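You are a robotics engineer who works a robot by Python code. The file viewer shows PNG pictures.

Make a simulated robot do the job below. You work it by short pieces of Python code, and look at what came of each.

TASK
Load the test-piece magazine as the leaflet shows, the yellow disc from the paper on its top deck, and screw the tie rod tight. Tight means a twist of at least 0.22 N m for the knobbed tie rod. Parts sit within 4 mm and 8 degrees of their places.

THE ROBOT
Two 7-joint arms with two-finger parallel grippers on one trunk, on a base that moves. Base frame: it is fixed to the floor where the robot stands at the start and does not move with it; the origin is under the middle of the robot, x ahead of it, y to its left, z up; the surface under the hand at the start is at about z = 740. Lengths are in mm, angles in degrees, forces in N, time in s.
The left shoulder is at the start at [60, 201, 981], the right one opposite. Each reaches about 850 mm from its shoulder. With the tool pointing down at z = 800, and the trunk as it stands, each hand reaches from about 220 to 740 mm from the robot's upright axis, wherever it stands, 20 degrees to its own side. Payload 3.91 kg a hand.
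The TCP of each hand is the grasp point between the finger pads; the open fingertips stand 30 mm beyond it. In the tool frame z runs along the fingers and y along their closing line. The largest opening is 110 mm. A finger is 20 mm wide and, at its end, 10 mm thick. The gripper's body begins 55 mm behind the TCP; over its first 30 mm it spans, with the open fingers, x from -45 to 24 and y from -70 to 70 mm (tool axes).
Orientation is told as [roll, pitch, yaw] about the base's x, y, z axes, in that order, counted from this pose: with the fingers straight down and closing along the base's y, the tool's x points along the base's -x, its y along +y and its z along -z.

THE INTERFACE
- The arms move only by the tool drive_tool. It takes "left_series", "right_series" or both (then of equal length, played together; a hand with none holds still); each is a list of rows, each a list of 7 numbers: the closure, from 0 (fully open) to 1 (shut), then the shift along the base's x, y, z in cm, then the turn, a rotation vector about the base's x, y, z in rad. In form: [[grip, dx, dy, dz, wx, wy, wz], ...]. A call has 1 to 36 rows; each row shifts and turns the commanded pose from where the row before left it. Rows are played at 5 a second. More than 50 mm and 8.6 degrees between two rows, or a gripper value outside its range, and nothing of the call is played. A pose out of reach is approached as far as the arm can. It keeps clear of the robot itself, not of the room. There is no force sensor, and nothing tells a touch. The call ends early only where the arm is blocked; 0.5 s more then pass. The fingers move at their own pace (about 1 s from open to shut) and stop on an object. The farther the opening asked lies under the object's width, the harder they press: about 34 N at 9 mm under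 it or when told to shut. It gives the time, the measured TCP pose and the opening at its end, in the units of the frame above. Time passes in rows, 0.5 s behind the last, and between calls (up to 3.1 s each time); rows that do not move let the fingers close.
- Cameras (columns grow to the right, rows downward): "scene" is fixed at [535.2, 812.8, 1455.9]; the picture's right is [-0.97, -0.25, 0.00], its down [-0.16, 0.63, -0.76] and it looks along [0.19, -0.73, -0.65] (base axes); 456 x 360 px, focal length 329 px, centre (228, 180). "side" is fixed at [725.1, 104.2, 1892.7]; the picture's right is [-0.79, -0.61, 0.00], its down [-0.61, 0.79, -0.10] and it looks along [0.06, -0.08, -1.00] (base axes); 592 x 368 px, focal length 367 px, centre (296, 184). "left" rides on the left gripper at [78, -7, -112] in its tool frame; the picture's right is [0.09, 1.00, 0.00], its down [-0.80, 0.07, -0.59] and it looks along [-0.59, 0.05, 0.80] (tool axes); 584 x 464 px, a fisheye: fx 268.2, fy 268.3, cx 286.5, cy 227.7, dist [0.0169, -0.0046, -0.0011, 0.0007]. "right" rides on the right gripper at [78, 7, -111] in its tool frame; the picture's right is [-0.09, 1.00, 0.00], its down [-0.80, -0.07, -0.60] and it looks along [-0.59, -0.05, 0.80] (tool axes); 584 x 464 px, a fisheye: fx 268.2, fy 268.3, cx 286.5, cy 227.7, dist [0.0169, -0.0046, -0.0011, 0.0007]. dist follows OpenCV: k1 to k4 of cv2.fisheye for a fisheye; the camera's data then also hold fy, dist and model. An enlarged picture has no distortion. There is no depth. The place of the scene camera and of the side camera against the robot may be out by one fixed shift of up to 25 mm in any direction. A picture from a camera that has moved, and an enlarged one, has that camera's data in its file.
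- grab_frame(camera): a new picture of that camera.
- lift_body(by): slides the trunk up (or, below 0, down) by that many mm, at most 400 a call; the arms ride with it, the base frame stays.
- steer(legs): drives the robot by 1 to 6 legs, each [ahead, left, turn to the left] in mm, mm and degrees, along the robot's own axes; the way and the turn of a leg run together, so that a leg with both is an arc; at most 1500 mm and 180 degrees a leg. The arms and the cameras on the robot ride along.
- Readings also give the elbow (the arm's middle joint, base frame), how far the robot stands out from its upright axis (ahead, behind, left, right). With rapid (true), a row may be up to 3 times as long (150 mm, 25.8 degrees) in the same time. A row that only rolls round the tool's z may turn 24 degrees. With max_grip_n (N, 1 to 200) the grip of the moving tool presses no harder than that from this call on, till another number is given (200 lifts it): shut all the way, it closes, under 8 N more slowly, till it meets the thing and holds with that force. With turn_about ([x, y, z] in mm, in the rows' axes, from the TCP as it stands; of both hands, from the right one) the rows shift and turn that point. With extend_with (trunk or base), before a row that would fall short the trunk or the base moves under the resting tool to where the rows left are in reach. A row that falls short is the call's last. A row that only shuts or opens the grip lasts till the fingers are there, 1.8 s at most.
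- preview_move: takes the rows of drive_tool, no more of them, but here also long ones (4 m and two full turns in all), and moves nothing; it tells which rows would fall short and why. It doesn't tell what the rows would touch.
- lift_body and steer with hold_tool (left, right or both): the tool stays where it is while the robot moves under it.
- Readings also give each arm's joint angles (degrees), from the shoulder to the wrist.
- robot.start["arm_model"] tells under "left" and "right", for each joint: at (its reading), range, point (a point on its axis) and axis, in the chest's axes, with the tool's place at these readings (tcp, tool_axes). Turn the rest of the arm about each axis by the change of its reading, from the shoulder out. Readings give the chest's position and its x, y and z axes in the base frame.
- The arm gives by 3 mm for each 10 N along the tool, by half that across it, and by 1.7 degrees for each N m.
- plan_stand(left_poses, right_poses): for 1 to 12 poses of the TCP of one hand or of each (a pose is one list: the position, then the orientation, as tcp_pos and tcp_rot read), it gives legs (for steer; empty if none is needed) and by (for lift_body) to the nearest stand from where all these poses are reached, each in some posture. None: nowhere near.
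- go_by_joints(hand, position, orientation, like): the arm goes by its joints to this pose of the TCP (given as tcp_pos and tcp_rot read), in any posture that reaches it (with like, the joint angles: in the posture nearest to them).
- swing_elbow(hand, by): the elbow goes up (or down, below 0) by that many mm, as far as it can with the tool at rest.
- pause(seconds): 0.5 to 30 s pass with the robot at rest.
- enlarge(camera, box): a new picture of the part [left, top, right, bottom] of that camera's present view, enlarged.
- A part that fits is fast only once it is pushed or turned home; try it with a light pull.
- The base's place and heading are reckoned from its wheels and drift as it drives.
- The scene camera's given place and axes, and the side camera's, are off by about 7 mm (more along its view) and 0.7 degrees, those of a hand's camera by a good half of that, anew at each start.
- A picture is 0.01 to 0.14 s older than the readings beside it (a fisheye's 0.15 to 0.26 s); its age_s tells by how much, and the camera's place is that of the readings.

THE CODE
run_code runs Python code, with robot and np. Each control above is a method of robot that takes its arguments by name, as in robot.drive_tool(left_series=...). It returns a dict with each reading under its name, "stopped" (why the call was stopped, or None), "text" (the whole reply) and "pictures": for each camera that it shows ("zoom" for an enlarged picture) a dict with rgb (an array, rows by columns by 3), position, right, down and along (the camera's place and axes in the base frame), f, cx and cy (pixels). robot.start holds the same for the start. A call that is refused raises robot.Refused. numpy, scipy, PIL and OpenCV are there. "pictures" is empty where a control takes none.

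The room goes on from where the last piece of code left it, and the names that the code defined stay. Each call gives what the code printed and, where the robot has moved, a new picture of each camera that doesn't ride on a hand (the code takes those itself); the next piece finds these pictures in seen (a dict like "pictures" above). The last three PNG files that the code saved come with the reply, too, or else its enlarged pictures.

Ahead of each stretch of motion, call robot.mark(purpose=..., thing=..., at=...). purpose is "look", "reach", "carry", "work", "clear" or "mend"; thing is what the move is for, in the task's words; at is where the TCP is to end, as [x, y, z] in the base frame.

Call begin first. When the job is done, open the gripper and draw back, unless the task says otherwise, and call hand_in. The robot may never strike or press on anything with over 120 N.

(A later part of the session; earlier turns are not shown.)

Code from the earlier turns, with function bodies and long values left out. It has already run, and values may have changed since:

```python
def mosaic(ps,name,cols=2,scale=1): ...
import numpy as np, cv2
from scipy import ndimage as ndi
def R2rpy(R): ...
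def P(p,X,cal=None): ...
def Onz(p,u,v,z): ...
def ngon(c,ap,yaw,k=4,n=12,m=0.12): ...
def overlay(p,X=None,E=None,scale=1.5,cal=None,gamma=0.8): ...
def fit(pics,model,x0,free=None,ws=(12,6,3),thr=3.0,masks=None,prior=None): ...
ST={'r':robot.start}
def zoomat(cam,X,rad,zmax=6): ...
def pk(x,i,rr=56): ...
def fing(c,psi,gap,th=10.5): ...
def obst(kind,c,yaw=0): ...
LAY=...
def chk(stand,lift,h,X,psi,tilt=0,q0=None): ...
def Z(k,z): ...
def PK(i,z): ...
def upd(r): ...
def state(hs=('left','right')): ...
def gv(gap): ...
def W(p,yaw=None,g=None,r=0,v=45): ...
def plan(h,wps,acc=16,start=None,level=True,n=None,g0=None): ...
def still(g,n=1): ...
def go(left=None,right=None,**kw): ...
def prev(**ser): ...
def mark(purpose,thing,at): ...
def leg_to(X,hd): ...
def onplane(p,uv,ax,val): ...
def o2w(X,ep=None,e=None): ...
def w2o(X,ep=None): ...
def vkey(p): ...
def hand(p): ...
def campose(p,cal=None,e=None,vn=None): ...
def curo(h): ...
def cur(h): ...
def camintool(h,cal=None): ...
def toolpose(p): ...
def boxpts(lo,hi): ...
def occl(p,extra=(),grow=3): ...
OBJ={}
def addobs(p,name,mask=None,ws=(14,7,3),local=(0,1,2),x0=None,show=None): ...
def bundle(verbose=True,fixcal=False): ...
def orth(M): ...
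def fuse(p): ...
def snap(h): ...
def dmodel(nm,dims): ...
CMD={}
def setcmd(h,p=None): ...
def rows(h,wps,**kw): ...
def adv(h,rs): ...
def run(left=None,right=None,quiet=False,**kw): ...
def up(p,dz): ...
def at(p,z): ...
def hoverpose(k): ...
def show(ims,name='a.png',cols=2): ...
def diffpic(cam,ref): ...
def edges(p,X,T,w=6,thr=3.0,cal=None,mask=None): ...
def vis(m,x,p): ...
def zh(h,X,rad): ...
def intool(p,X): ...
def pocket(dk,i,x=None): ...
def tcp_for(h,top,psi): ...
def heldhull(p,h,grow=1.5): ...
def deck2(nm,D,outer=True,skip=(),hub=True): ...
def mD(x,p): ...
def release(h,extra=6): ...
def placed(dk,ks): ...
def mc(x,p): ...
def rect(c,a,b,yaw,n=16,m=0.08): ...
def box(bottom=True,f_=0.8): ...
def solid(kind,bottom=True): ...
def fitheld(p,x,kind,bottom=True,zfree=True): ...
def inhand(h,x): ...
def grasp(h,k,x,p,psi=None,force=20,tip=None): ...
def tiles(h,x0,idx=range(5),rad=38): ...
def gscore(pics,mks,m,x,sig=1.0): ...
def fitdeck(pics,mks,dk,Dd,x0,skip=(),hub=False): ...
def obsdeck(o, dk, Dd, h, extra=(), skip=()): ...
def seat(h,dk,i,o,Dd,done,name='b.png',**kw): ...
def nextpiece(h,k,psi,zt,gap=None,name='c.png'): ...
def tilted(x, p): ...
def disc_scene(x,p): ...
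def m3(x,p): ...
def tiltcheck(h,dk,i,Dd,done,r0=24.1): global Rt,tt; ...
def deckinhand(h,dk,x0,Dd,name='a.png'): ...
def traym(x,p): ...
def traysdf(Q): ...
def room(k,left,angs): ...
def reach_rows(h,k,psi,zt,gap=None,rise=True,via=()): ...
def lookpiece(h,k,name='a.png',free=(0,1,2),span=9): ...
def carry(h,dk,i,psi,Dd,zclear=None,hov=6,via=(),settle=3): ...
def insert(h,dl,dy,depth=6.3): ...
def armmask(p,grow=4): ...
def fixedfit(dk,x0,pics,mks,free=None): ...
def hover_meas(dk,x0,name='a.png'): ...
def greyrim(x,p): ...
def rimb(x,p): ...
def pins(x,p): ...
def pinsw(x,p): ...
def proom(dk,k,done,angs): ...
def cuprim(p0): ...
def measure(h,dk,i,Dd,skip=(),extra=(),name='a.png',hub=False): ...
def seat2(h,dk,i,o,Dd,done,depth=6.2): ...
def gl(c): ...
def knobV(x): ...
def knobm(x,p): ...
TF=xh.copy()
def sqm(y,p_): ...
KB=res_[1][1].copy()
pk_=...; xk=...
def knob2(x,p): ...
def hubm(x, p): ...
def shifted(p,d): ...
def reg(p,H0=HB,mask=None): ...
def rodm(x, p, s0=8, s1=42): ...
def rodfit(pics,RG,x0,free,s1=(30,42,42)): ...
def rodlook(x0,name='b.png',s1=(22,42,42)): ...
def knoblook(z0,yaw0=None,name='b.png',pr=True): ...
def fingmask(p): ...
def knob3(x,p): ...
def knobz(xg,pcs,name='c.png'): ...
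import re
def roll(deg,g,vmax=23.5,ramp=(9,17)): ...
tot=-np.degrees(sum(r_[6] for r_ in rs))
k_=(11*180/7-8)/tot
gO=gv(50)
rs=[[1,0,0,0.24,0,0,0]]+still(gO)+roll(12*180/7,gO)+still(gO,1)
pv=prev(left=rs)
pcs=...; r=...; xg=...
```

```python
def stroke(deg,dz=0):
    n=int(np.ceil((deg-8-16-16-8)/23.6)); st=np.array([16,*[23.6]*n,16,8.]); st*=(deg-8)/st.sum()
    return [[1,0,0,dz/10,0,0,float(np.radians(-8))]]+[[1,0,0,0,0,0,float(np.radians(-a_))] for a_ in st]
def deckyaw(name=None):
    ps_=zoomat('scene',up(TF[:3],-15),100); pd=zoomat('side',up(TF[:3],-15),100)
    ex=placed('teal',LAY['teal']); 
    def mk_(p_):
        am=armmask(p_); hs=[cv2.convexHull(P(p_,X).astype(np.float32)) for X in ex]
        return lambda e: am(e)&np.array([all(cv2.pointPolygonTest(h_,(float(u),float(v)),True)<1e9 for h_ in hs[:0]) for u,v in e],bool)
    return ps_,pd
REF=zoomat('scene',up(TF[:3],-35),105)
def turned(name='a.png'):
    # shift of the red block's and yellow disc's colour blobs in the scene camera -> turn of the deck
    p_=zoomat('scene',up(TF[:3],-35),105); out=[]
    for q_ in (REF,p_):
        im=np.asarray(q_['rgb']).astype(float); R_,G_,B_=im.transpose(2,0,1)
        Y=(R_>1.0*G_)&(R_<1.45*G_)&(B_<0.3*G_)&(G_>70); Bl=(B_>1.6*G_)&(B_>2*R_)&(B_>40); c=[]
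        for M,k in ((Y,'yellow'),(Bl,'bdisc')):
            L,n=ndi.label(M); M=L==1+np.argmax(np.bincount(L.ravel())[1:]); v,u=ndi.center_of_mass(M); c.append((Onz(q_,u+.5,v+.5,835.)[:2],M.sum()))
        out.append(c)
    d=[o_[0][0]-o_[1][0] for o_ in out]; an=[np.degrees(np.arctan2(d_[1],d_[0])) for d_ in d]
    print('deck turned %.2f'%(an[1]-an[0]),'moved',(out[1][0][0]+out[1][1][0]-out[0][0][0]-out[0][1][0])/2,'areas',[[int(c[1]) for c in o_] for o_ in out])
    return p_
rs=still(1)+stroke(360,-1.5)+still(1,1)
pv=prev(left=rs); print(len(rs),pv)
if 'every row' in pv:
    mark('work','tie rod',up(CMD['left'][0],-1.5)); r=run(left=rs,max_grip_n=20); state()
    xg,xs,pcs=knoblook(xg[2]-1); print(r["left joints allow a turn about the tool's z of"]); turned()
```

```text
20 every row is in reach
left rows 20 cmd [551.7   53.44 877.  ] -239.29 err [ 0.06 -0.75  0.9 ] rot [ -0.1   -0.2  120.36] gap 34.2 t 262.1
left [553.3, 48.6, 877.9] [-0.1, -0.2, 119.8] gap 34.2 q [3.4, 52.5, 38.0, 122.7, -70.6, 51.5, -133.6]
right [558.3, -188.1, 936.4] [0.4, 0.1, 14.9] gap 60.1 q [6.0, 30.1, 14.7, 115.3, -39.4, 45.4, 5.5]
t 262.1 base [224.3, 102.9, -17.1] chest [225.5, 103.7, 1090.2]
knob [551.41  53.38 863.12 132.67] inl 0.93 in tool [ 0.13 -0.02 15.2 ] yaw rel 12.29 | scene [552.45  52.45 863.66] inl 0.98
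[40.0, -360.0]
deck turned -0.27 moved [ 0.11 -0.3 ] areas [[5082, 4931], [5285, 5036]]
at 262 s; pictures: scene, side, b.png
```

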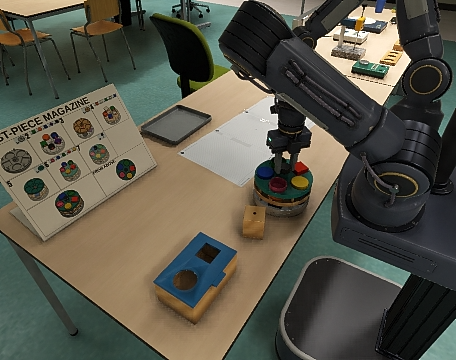

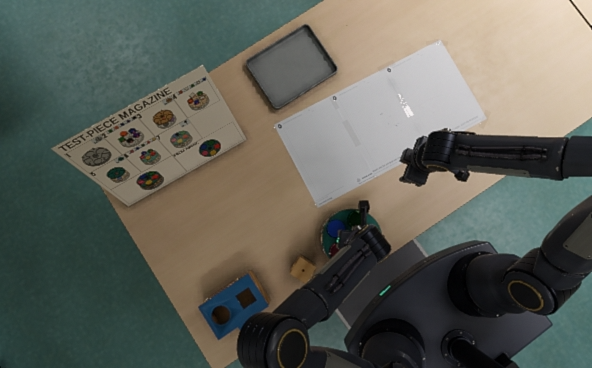

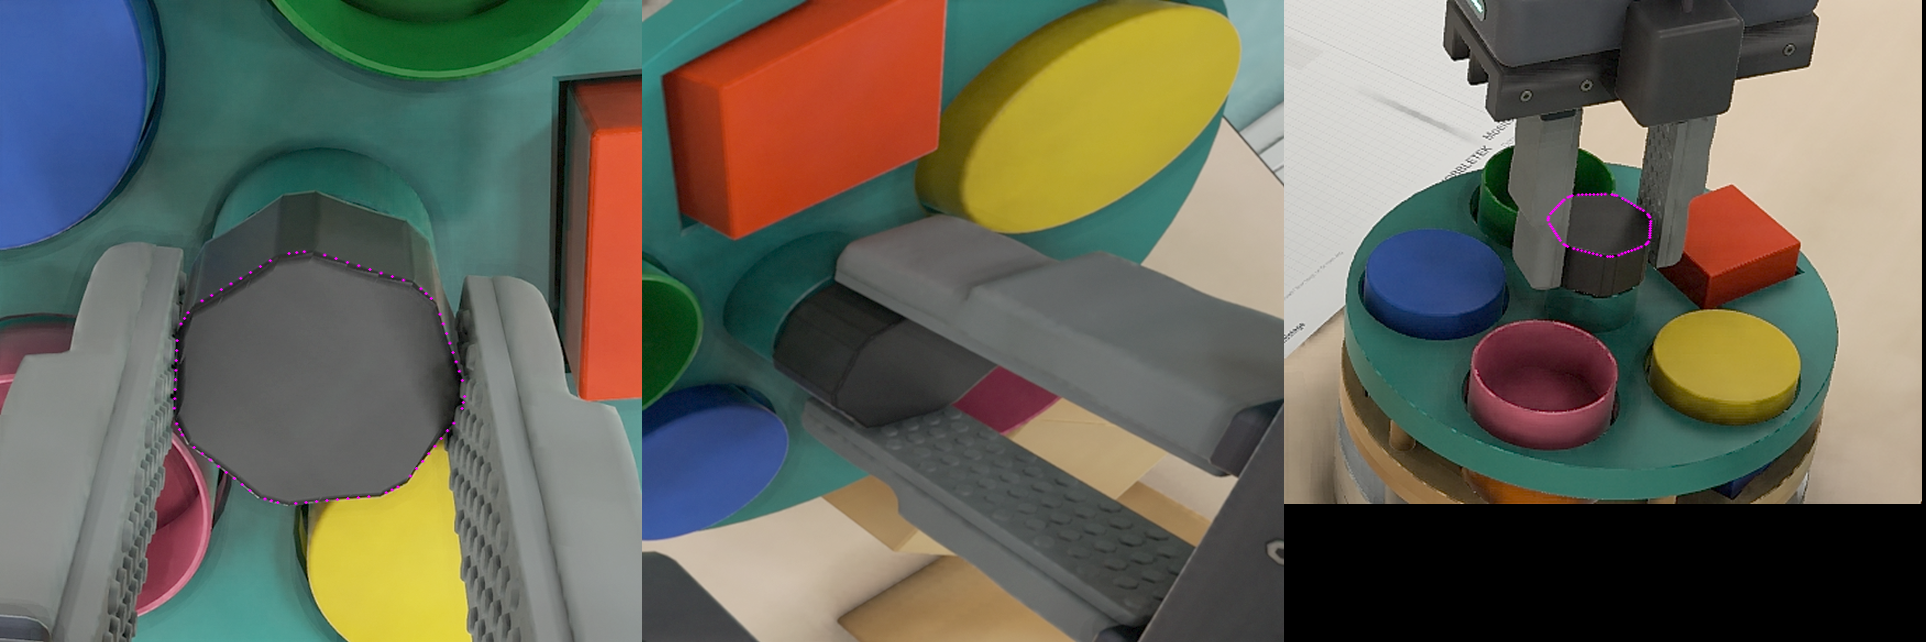

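```python
def backswing(deg,dz=1.0):
    n=int(np.ceil((deg-8-16-16-8)/23.6)); st=np.array([16,*[23.6]*n,16,8.]); st*=(deg-8)/st.sum()
    return still(gO)+[[gO,0,0,dz/10,0,0,float(np.radians(8))]]+[[gO,0,0,0,0,0,float(np.radians(a_))] for a_ in st]+still(gO,1)
mark('work','tie rod',CMD['left'][0]); r=run(left=backswing(360,1.0))
xg,xs,pcs=knoblook(xg[2],yaw0=xg[3]); it=intool(pcs[0],xg); mis=((xg[3]-CMD['left'][1]-90)+90/7)%(180/7)-90/7; print('misfit',mis)
if np.hypot(*it[:2])<2.2 and abs(mis)<6:
    r=run(left=still(1)+stroke(360,-1.5)+still(1,1),max_grip_n=20); state()
    xg,xs,pcs=knoblook(xg[2]-1,name='c.png'); turned()
```

```text
left rows 20 cmd [551.7   53.44 878.  ] 120.71 err [-0.63 -1.06 -0.3 ] rot [ -0.1   -0.5  121.06] gap 50.1 t 266.7
knob [550.84  52.41 861.97 135.38] inl 0.91 in tool [-0.51 -0.41 16.23] yaw rel 14.30 | scene [552.38  52.45 864.05] inl 0.92
misfit 1.810123948907016
left rows 20 cmd [551.7   53.44 876.5 ] -239.29 err [ 0.56 -0.35  1.1 ] rot [  0.    -0.3  120.56] gap 34.3 t 271.8
left [553.8, 49.0, 877.6] [0.0, -0.3, 120.0] gap 34.3 q [4.1, 53.0, 38.5, 122.6, -71.3, 51.9, -133.1]
right [558.0, -188.4, 935.9] [0.4, 0.1, 14.9] gap 60.1 q [6.0, 30.2, 14.6, 115.3, -39.5, 45.3, 5.5]
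t 271.8 base [224.2, 102.9, -17.1] chest [225.0, 103.2, 1092.0]
knob [551.26  53.11 862.28 134.58] inl 0.90 in tool [-0.17  0.02 15.73] yaw rel 13.95 | scene [551.72  52.45 862.75] inl 0.84
deck turned -0.30 moved [ 0.07 -0.33] areas [[5082, 4931], [5279, 5037]]
at 272 s; pictures: scene, side, b.png, c.png
```

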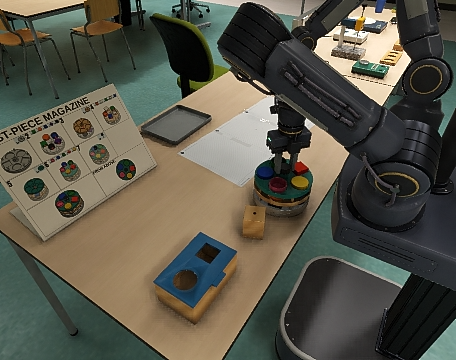

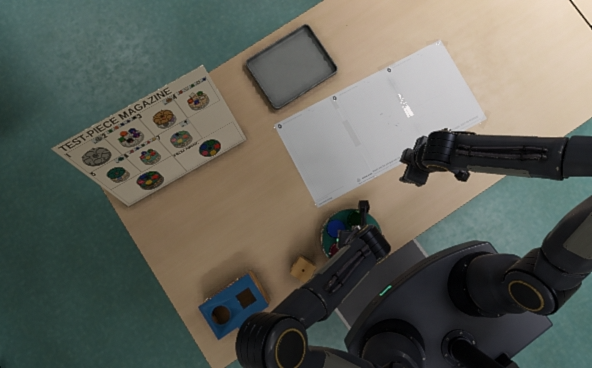

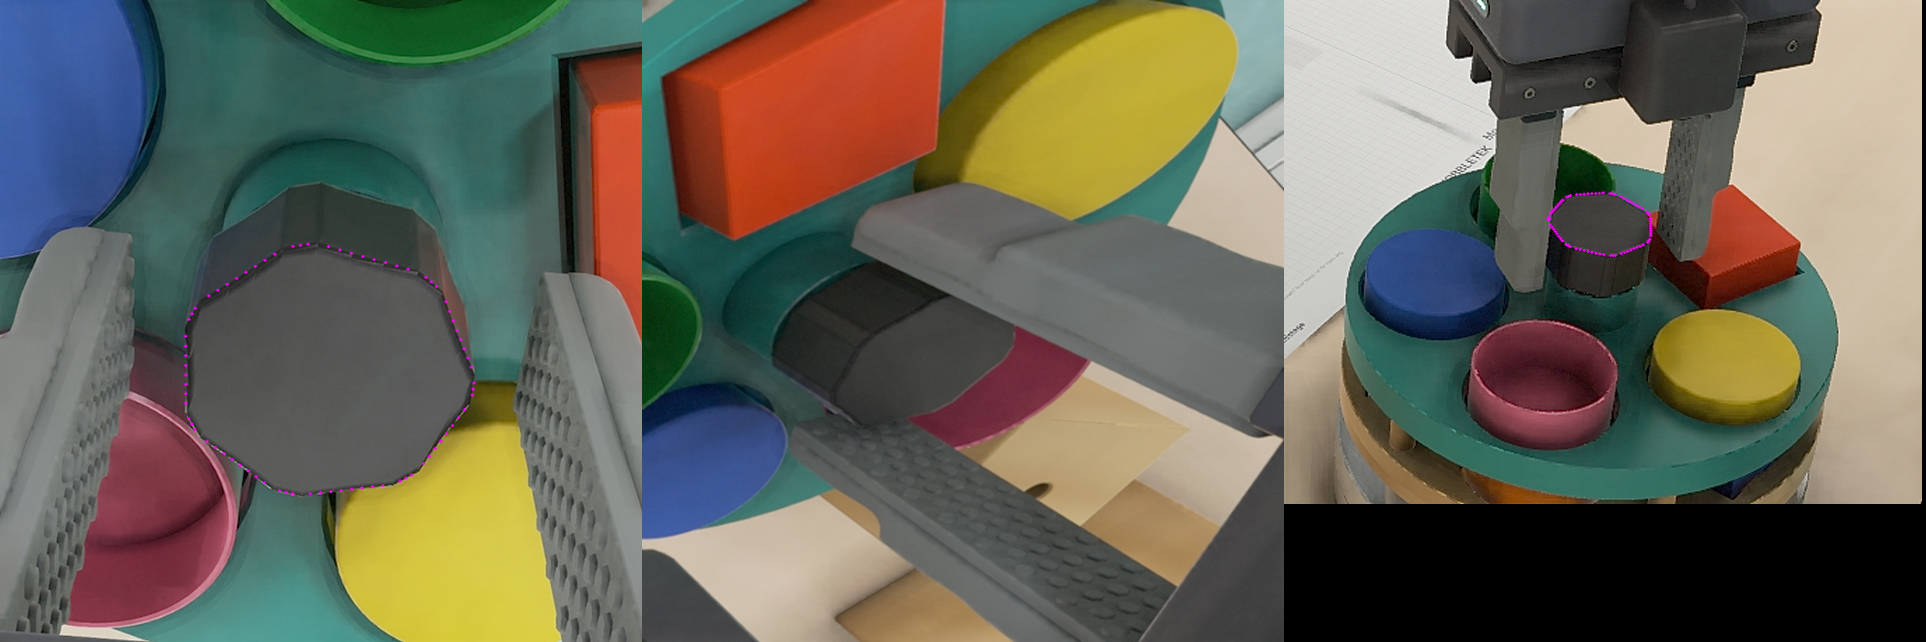

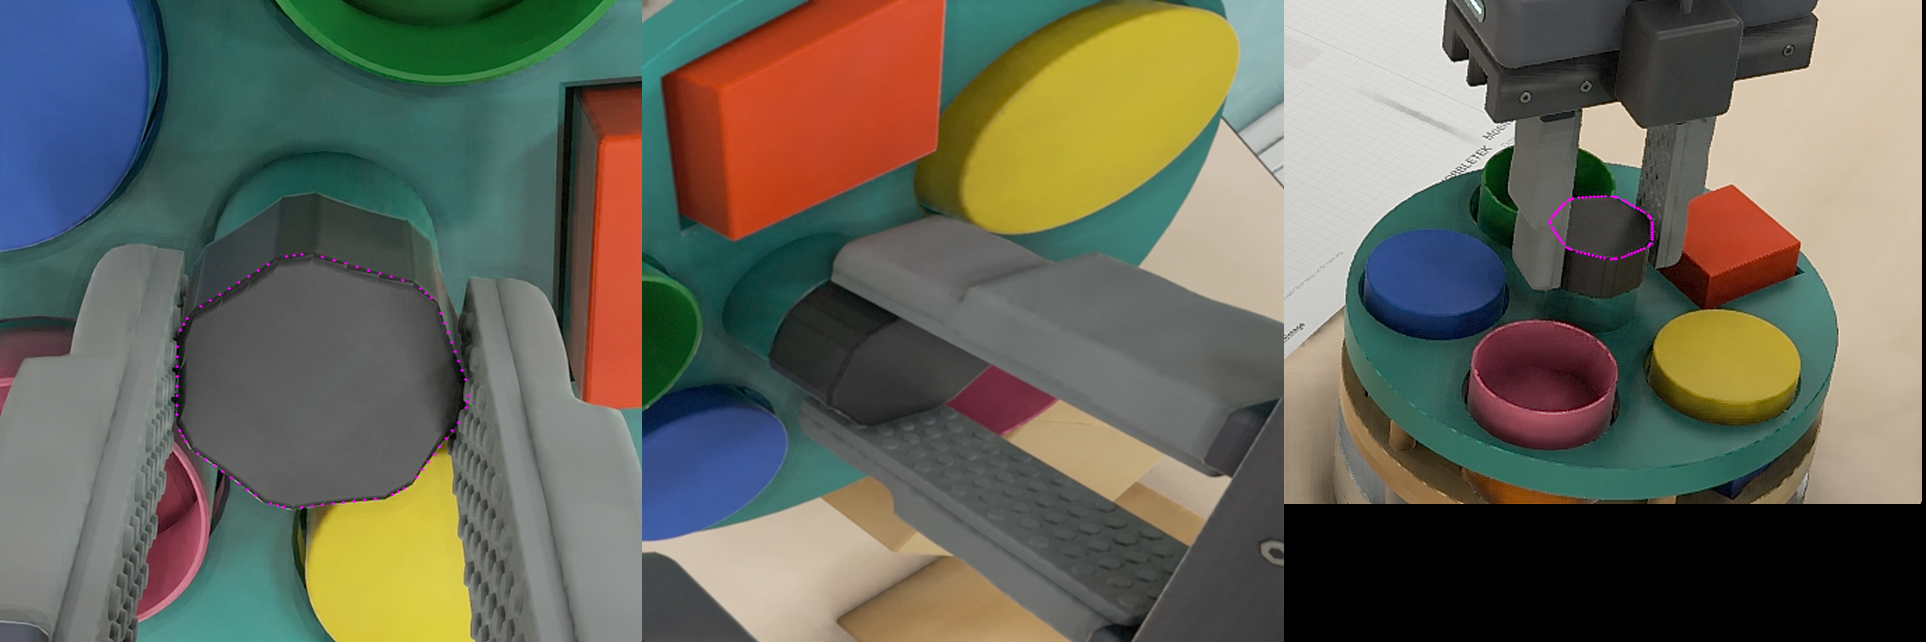

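```python
mark('work','tie rod',CMD['left'][0]); r=run(left=backswing(360,1.0))
xg,xs,pcs=knoblook(xg[2],yaw0=xg[3]); it=intool(pcs[0],xg); mis=((xg[3]-CMD['left'][1]-90)+90/7)%(180/7)-90/7; print('misfit',mis)
kz=knobz(xg,pcs)
# the stand's top, from the picture taken before the grip and the fixed cameras
stm=lambda x,p: ngon(x[:3],x[4],x[3],4,16)
p_s=[zoomat('side',[608.9,209,811],55),zoomat('scene',[608.9,209,811],60)]
c_=[Onz(pk_,u/1.1,v/1.1,811) for u,v in ((712-642,145),(1162-642,35),(842-642,520))]
print(c_); yaw0=np.degrees(np.arctan2(*(c_[1]-c_[0])[1::-1])); ap=np.linalg.norm(c_[1]-c_[0])/2
pk_s=shifted(pk_,KB[:3]-xk[:3])
xs_,_,q=fit([pk_s,p_s[1]],stm,[608.9,209,811,yaw0,ap],ws=(12,6,3,2),thr=1.2); print('stand',xs_,q,'knob top was',KB[2])
mosaic([overlay(p_,stm(xs_,p_)[0],None,1.1) for p_ in [pk_s]+p_s],'a.png',3)
```

```text
left rows 20 cmd [551.7   53.44 877.5 ] 120.71 err [ 0.26 -0.45  0.  ] rot [ -0.1   -0.3  120.96] gap 50.0 t 276.6
knob [550.52  53.68 861.31 134.31] inl 0.90 in tool [-1.05  0.28 16.37] yaw rel 13.31 | scene [552.41  52.45 862.93] inl 0.86
misfit 0.7433278385645785
knob by right+scene [551.86  53.17 863.19 134.31] {'n': 146, 'med': 0.8090536836968976, 'inl': 0.8287671232876712}
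[array([583.78, 181.55, 811.  ]), array([578.85, 236.64, 811.  ]), array([638.58, 186.6 , 811.  ])]
stand [609.05 208.76 810.    95.58  27.71] {'n': 95, 'med': 0.3539331764735019, 'inl': 0.9473684210526315} knob top was 830.4450511698545
at 277 s; pictures: scene, side, b.png, c.png, a.png
```

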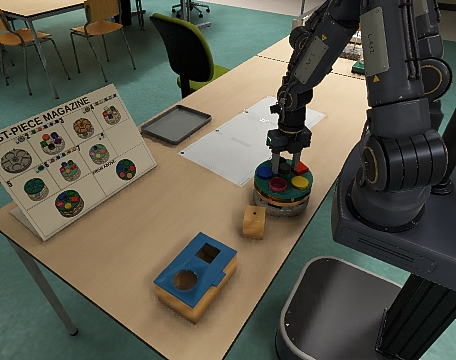

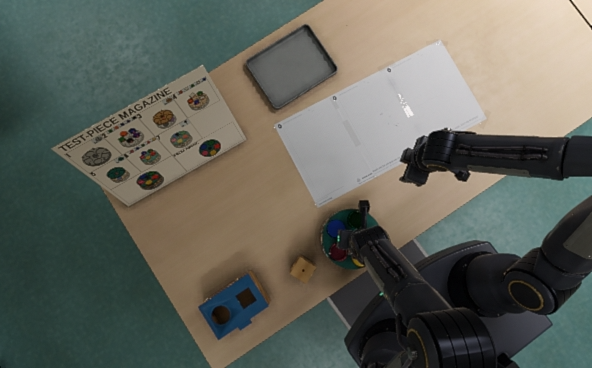

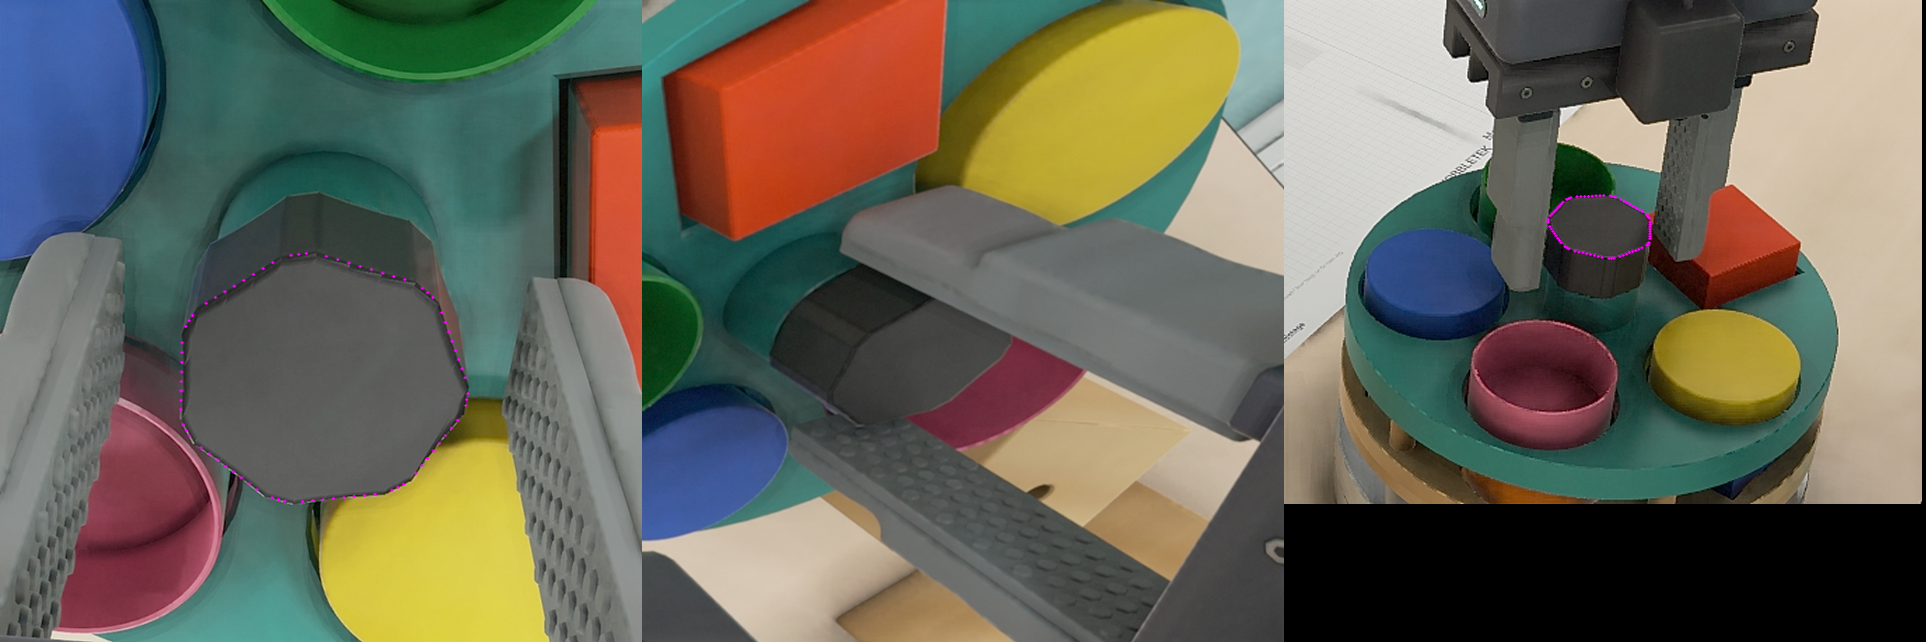

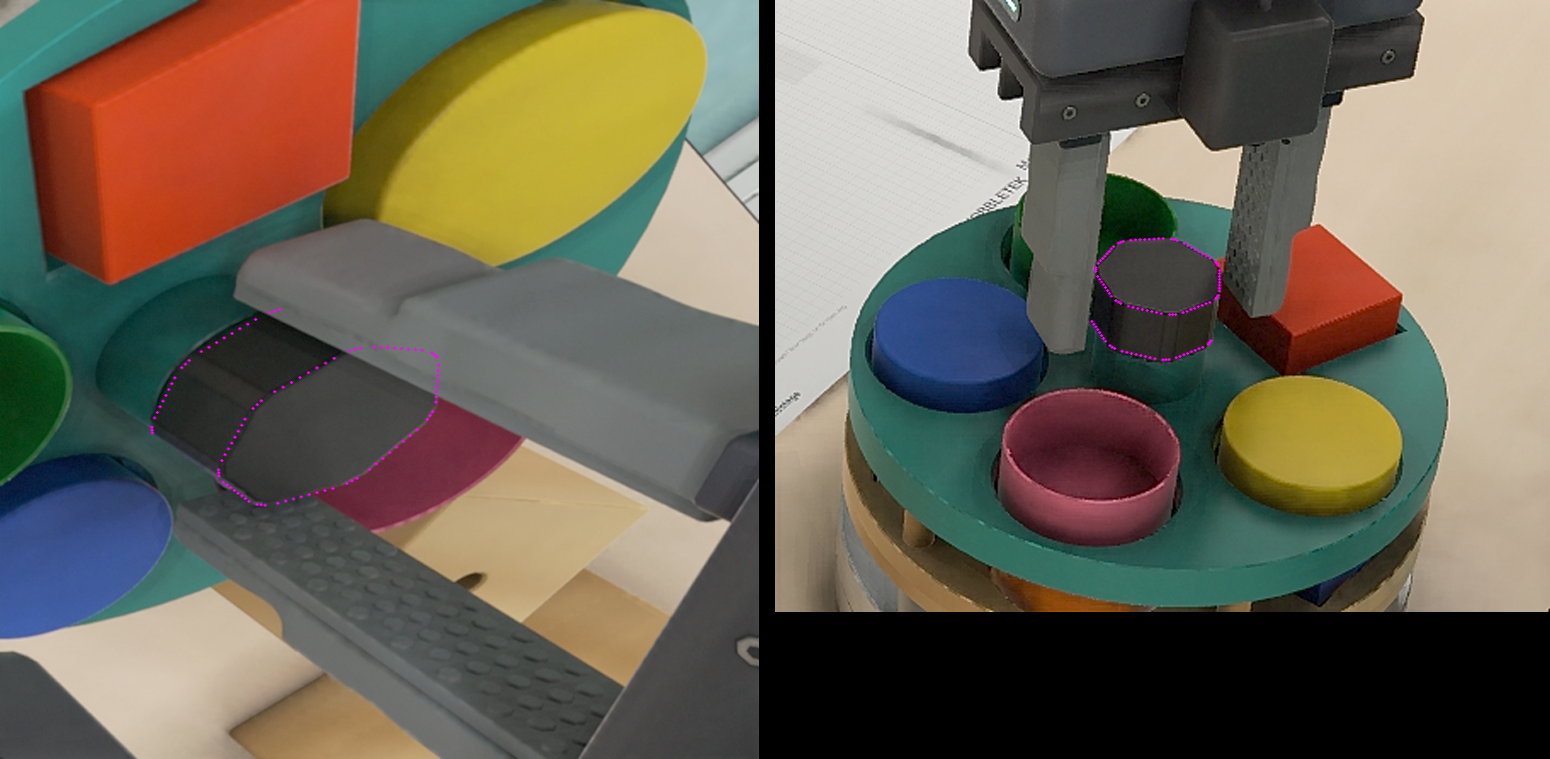

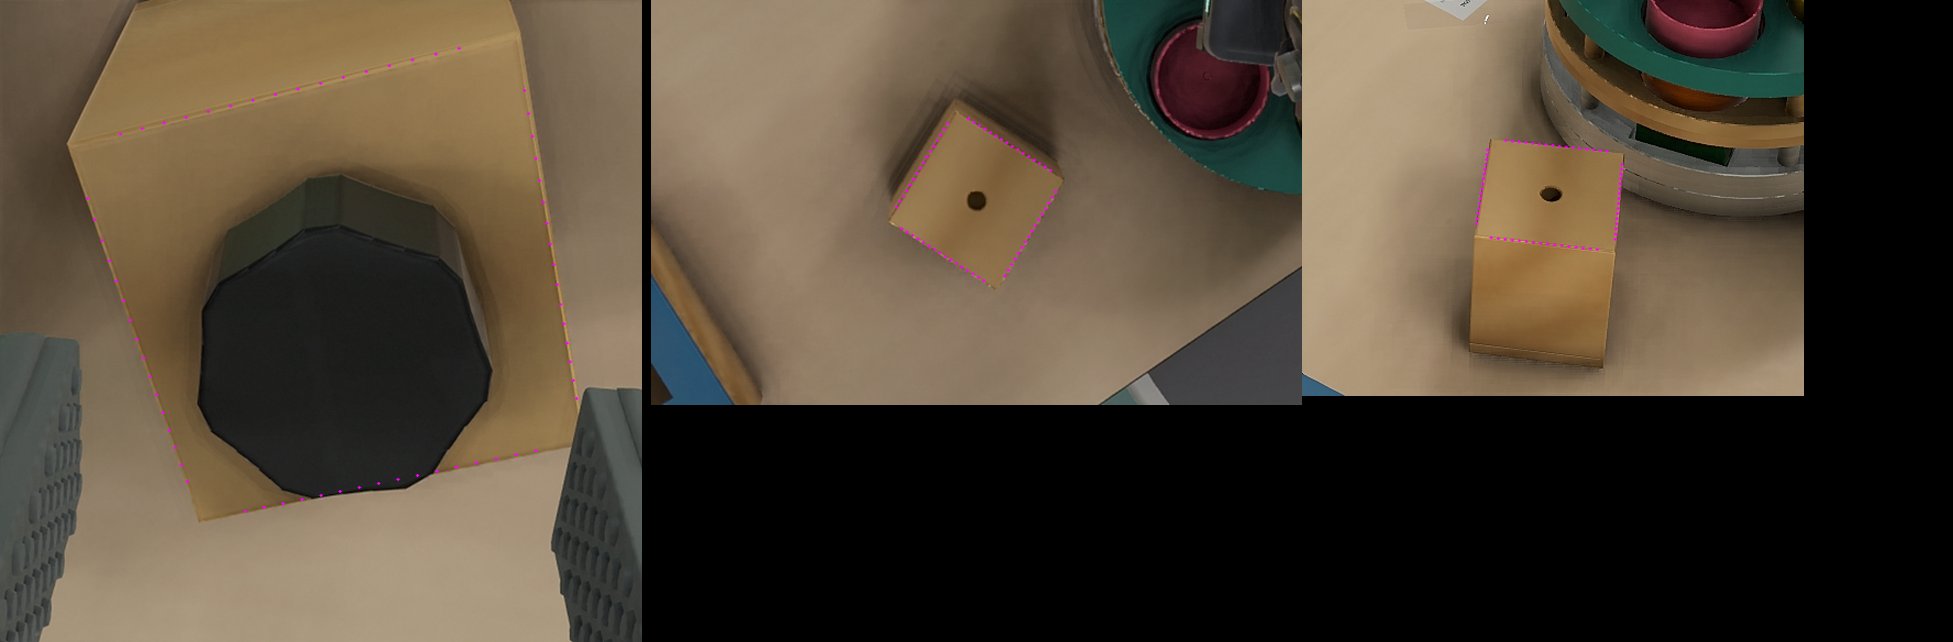

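```python
mark('work','tie rod',up(CMD['left'][0],-1)); r=run(left=still(1)+stroke(360,-1.0)+still(1,1),max_grip_n=6); state()
xg,xs,pcs=knoblook(xg[2]-0.5,name='c.png'); turned()
```

```text
left rows 20 cmd [551.7   53.44 876.5 ] -239.29 err [-0.85  0.34  0.9 ] rot [ -0.4   -0.1  120.86] gap 34.5 t 282.4
left [552.4, 49.7, 877.4] [-0.4, -0.1, 120.3] gap 34.5 q [3.5, 52.7, 38.3, 122.8, -71.1, 52.0, -132.6]
right [558.2, -188.5, 935.9] [0.4, 0.1, 14.9] gap 60.1 q [6.0, 29.9, 14.7, 115.3, -39.2, 45.6, 5.4]
t 282.4 base [224.3, 102.8, -17.1] chest [226.6, 103.3, 1088.7]
knob [551.33  53.51 861.19 137.77] inl 0.89 in tool [-0.36 -0.03 16.53] yaw rel 16.89 | scene [552.33  52.45 861.6 ] inl 0.79
deck turned -0.30 moved [ 0.07 -0.33] areas [[5082, 4931], [5282, 5037]]
at 282 s; pictures: scene, side, c.png
```

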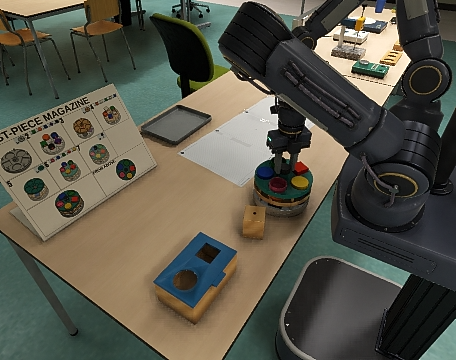

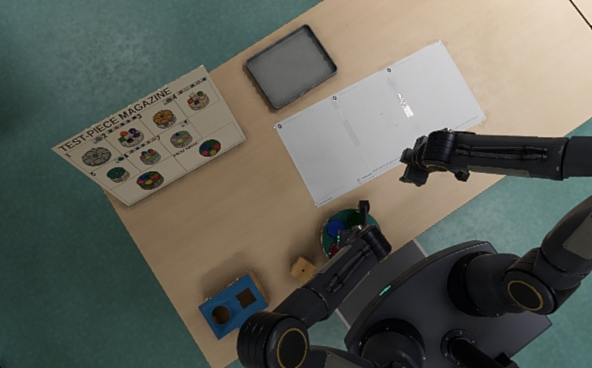

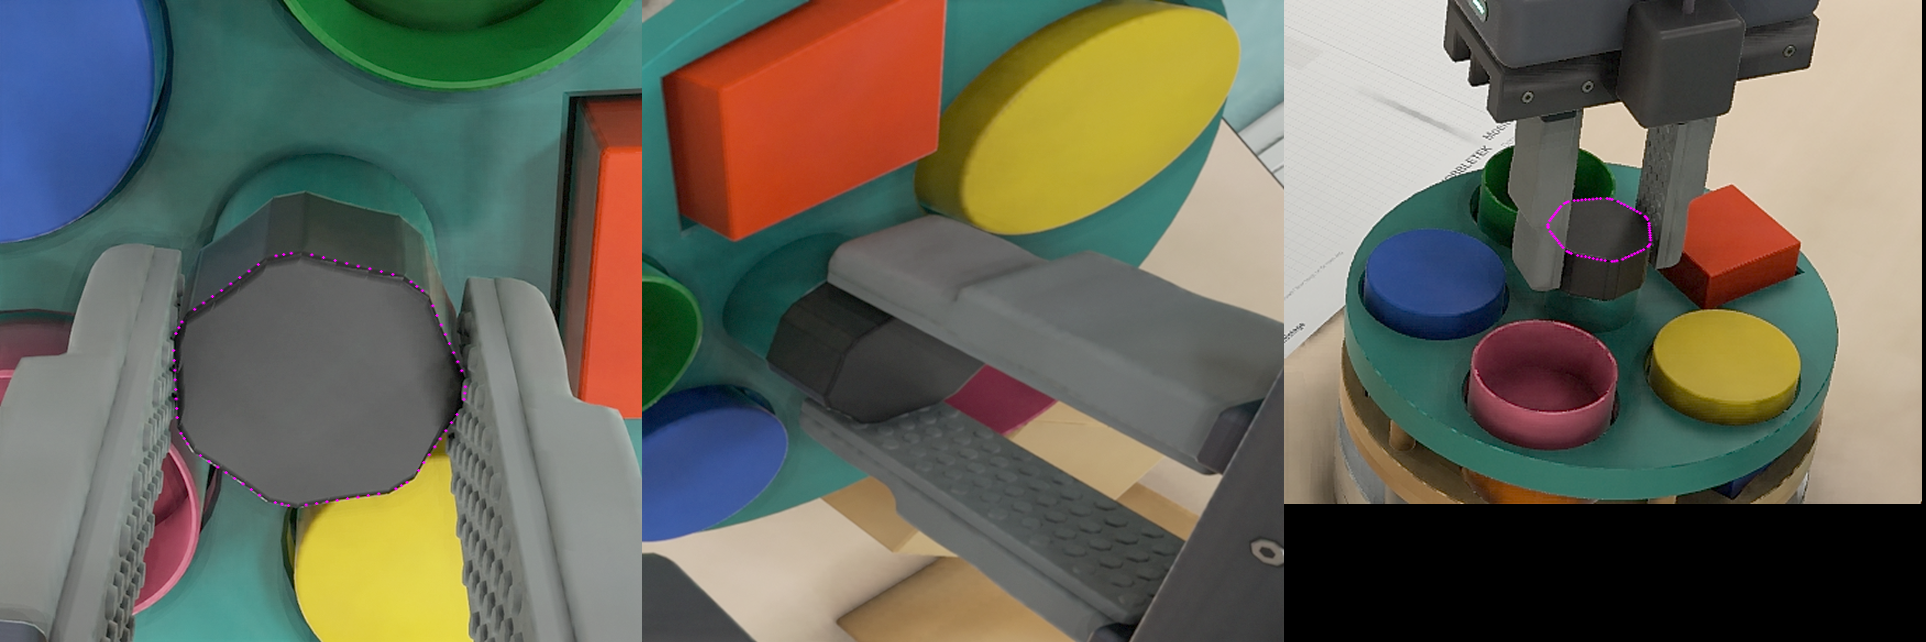

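```python
mark('work','tie rod',CMD['left'][0]); r=run(left=backswing(363.5,0.5))
xg,xs,pcs=knoblook(xg[2],yaw0=xg[3]); it=intool(pcs[0],xg); mis=((xg[3]-CMD['left'][1]-90)+90/7)%(180/7)-90/7; print('misfit',mis); kz=knobz(xg,pcs,'a.png')
if np.hypot(*it[:2])<2.2 and abs(mis)<6:
    r=run(left=still(1)+stroke(363.5,-1.0)+still(1,1),max_grip_n=6); state()
    xg,xs,pcs=knoblook(xg[2]-0.5,name='c.png'); turned()
```

```text
left rows 20 cmd [551.7   53.44 877.  ] 124.21 err [ 0.57 -1.65  0.2 ] rot [  0.    -0.4  124.26] gap 50.2 t 287.0
knob [551.59  52.43 860.9  141.28] inl 0.90 in tool [-0.85  0.04 17.37] yaw rel 17.05 | scene [552.79  52.45 861.98] inl 0.93
misfit 4.210776266226826
knob by right+scene [551.28  52.86 861.83 141.28] {'n': 142, 'med': 0.8484989398584613, 'inl': 0.7464788732394366}
left rows 20 cmd [551.7   53.44 876.  ] -239.29 err [ 2.06 -0.63  0.4 ] rot [ -0.1   -0.1  120.96] gap 35.0 t 292.6
left [555.3, 48.7, 876.4] [-0.1, -0.1, 120.4] gap 35.0 q [2.8, 52.3, 37.0, 122.8, -70.7, 50.6, -132.9]
right [558.1, -188.5, 935.9] [0.4, 0.1, 14.9] gap 60.1 q [6.0, 30.0, 14.7, 115.3, -39.3, 45.5, 5.5]
t 292.6 base [224.3, 102.8, -17.1] chest [226.3, 102.8, 1090.1]
knob [552.53  53.09 860.1  149.48] inl 0.92 in tool [-0.48 -0.03 15.84] yaw rel 28.46 | scene [552.07  52.45 861.36] inl 0.97
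deck turned -0.42 moved [ 0.09 -0.25] areas [[5082, 4931], [5289, 5041]]
at 293 s; pictures: scene, side, b.png, a.png, c.png
```

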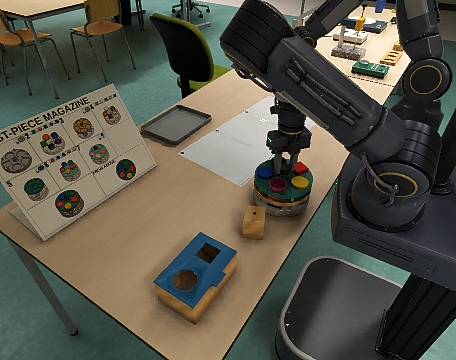

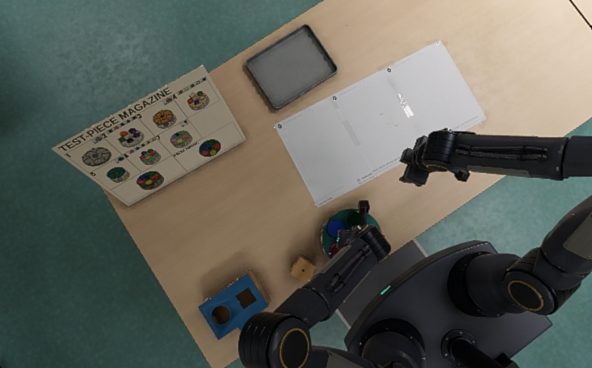

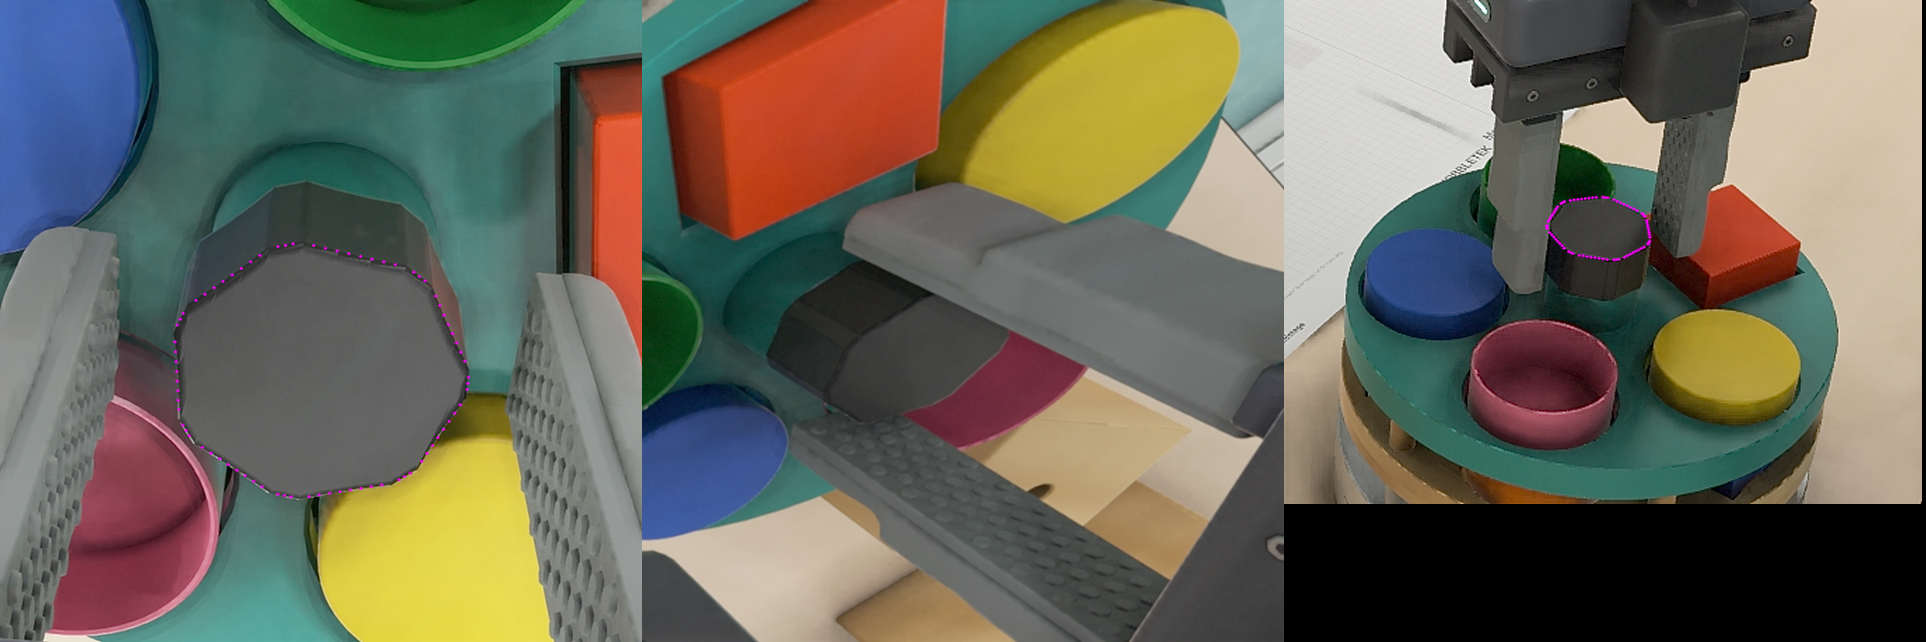

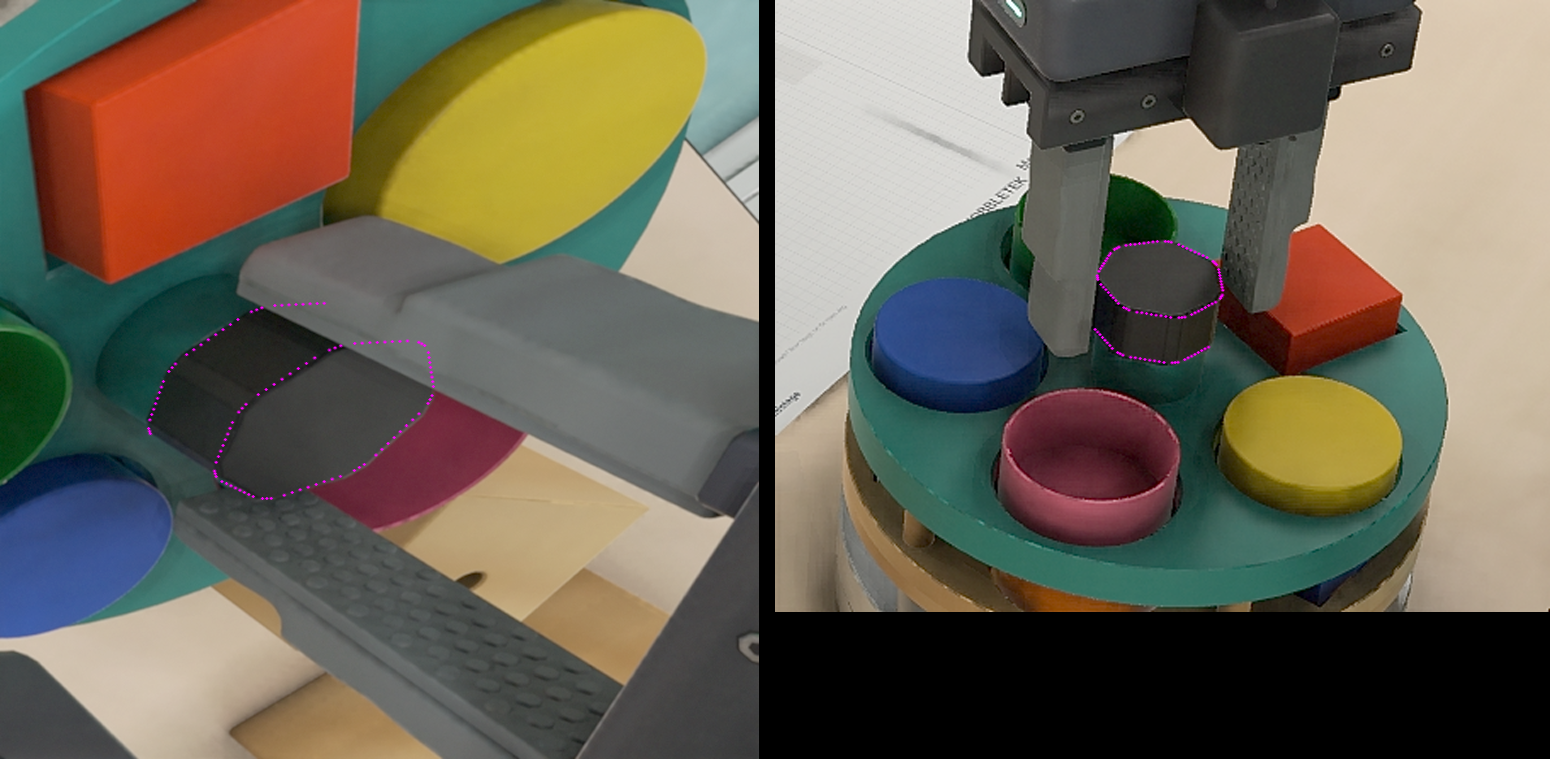

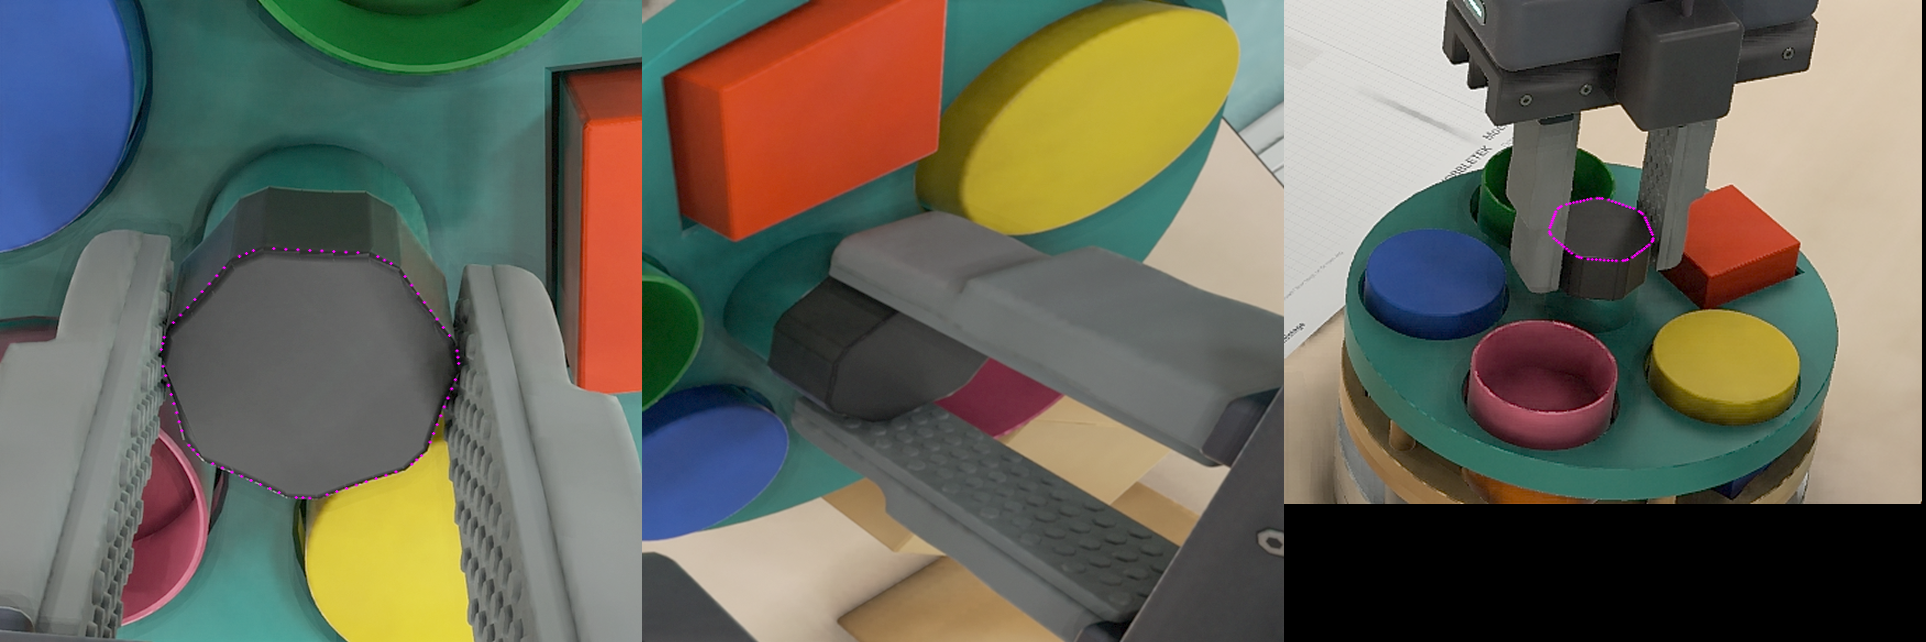

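```python
def handyaw():
    f=snap('left'); f['tm']=ST['r']['time']; R,t=toolpose(f)
    pics=[zh('left',pk(OBJ['teal']['x'],i,58),40) for i in range(5) if 25<P(f,pk(OBJ['teal']['x'],i,56))[0,0]<560 and 12<P(f,pk(OBJ['teal']['x'],i,56))[0,1]<250]
    ex=placed('teal',LAY['teal'])
    return f,pics,R2rpy(R)[2]
def blobs(f):
    # hand yaw against the deck, from the red block's corners in the hand camera
    p_=zh('left',up(pk(OBJ['teal']['x'],3,54.8),8),40); R,t=toolpose(p_)
    x0=np.array([*up(pk(OBJ['teal']['x'],3,54.8),13.6),20.3,OBJ['teal']['x'][3]-216,20.3,20.6])
    x,_,q=fit([p_],OBJ['red']['model'],x0,[0,1,4],ws=(14,8,4,2.5),masks=[occl(p_)]); x,_,q=fit([p_],OBJ['red']['model'],x,[0,1,2,4],ws=(3,2.5),masks=[occl(p_)])
    return x,q,R2rpy(R)[2]
x_,q_,ty=blobs(snap('left')); print('red',x_[:5],q_,'hand yaw rel red %.2f'%(ty-x_[4]),'cmd',CMD['left'][1]%360,'read',ty)
rs=still(1,2)+[[1,0,0,-0.1,0,0,float(np.radians(-a_))] for a_ in (4,7)]+[[1,0,0,0,0,0,float(np.radians(-a_))] for a_ in (7,6,3)]+still(1,1)
pv=prev(left=rs); print(pv)
if 'every row' in pv:
    k0=xg[3]
    mark('work','tie rod',up(CMD['left'][0],-2)); r=run(left=rs,max_grip_n=14); state()
    for y0 in (k0,k0-13,k0-26):
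        xg_,xs,pcs=knoblook(xg[2],yaw0=y0,name='c.png')
    turned(); x_,q_,ty=blobs(snap('left')); print('red',x_[:5],q_,'hand yaw rel red %.2f'%(ty-x_[4]),'cmd',CMD['left'][1]%360,'read',ty)
```

```text
red [ 512.48   14.55  841.48   20.3  -137.39] {'n': 61, 'med': 0.28085309781264, 'inl': 0.9836065573770492} hand yaw rel red 258.41 cmd 120.71428571428572 read 121.02114822980288
every row is in reach
left rows 8 cmd [551.7   53.44 874.  ] -266.29 err [ 0.18 -2.25  1.  ] rot [-0.1  -0.2  93.96] gap 34.3 t 294.6
left [553.4, 47.1, 875.0] [-0.1, -0.2, 93.4] gap 34.3 q [5.4, 54.4, 40.2, 122.6, -73.1, 53.3, -158.5]
right [558.0, -188.6, 935.9] [0.4, 0.1, 14.9] gap 60.1 q [6.0, 30.1, 14.6, 115.2, -39.4, 45.4, 5.5]
t 294.6 base [224.3, 102.8, -17.1] chest [226.1, 102.6, 1090.5]
knob [551.06  52.88 860.73 147.98] inl 0.91 in tool [-1.69  0.09 14.31] yaw rel 53.95 | scene [552.5   52.45 861.8 ] inl 0.95
knob [551.08  52.9  860.71 147.98] inl 0.89 in tool [-1.71  0.07 14.32] yaw rel 53.95 | scene [552.32  52.45 861.68] inl 0.96
knob [550.84  52.27 860.51 127.95] inl 0.83 in tool [-1.1   0.36 14.52] yaw rel 33.92 | scene [551.96  52.45 861.7 ] inl 0.75
deck turned -0.37 moved [ 0.26 -0.22] areas [[5082, 4931], [5282, 4956]]
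red [ 511.08   13.91  841.93   20.3  -137.48] {'n': 54, 'med': 0.2475816448402543, 'inl': 1.0} hand yaw rel red 231.52 cmd 93.71428571428572 read 94.03158104485009
at 295 s; pictures: scene, side, c.png
```

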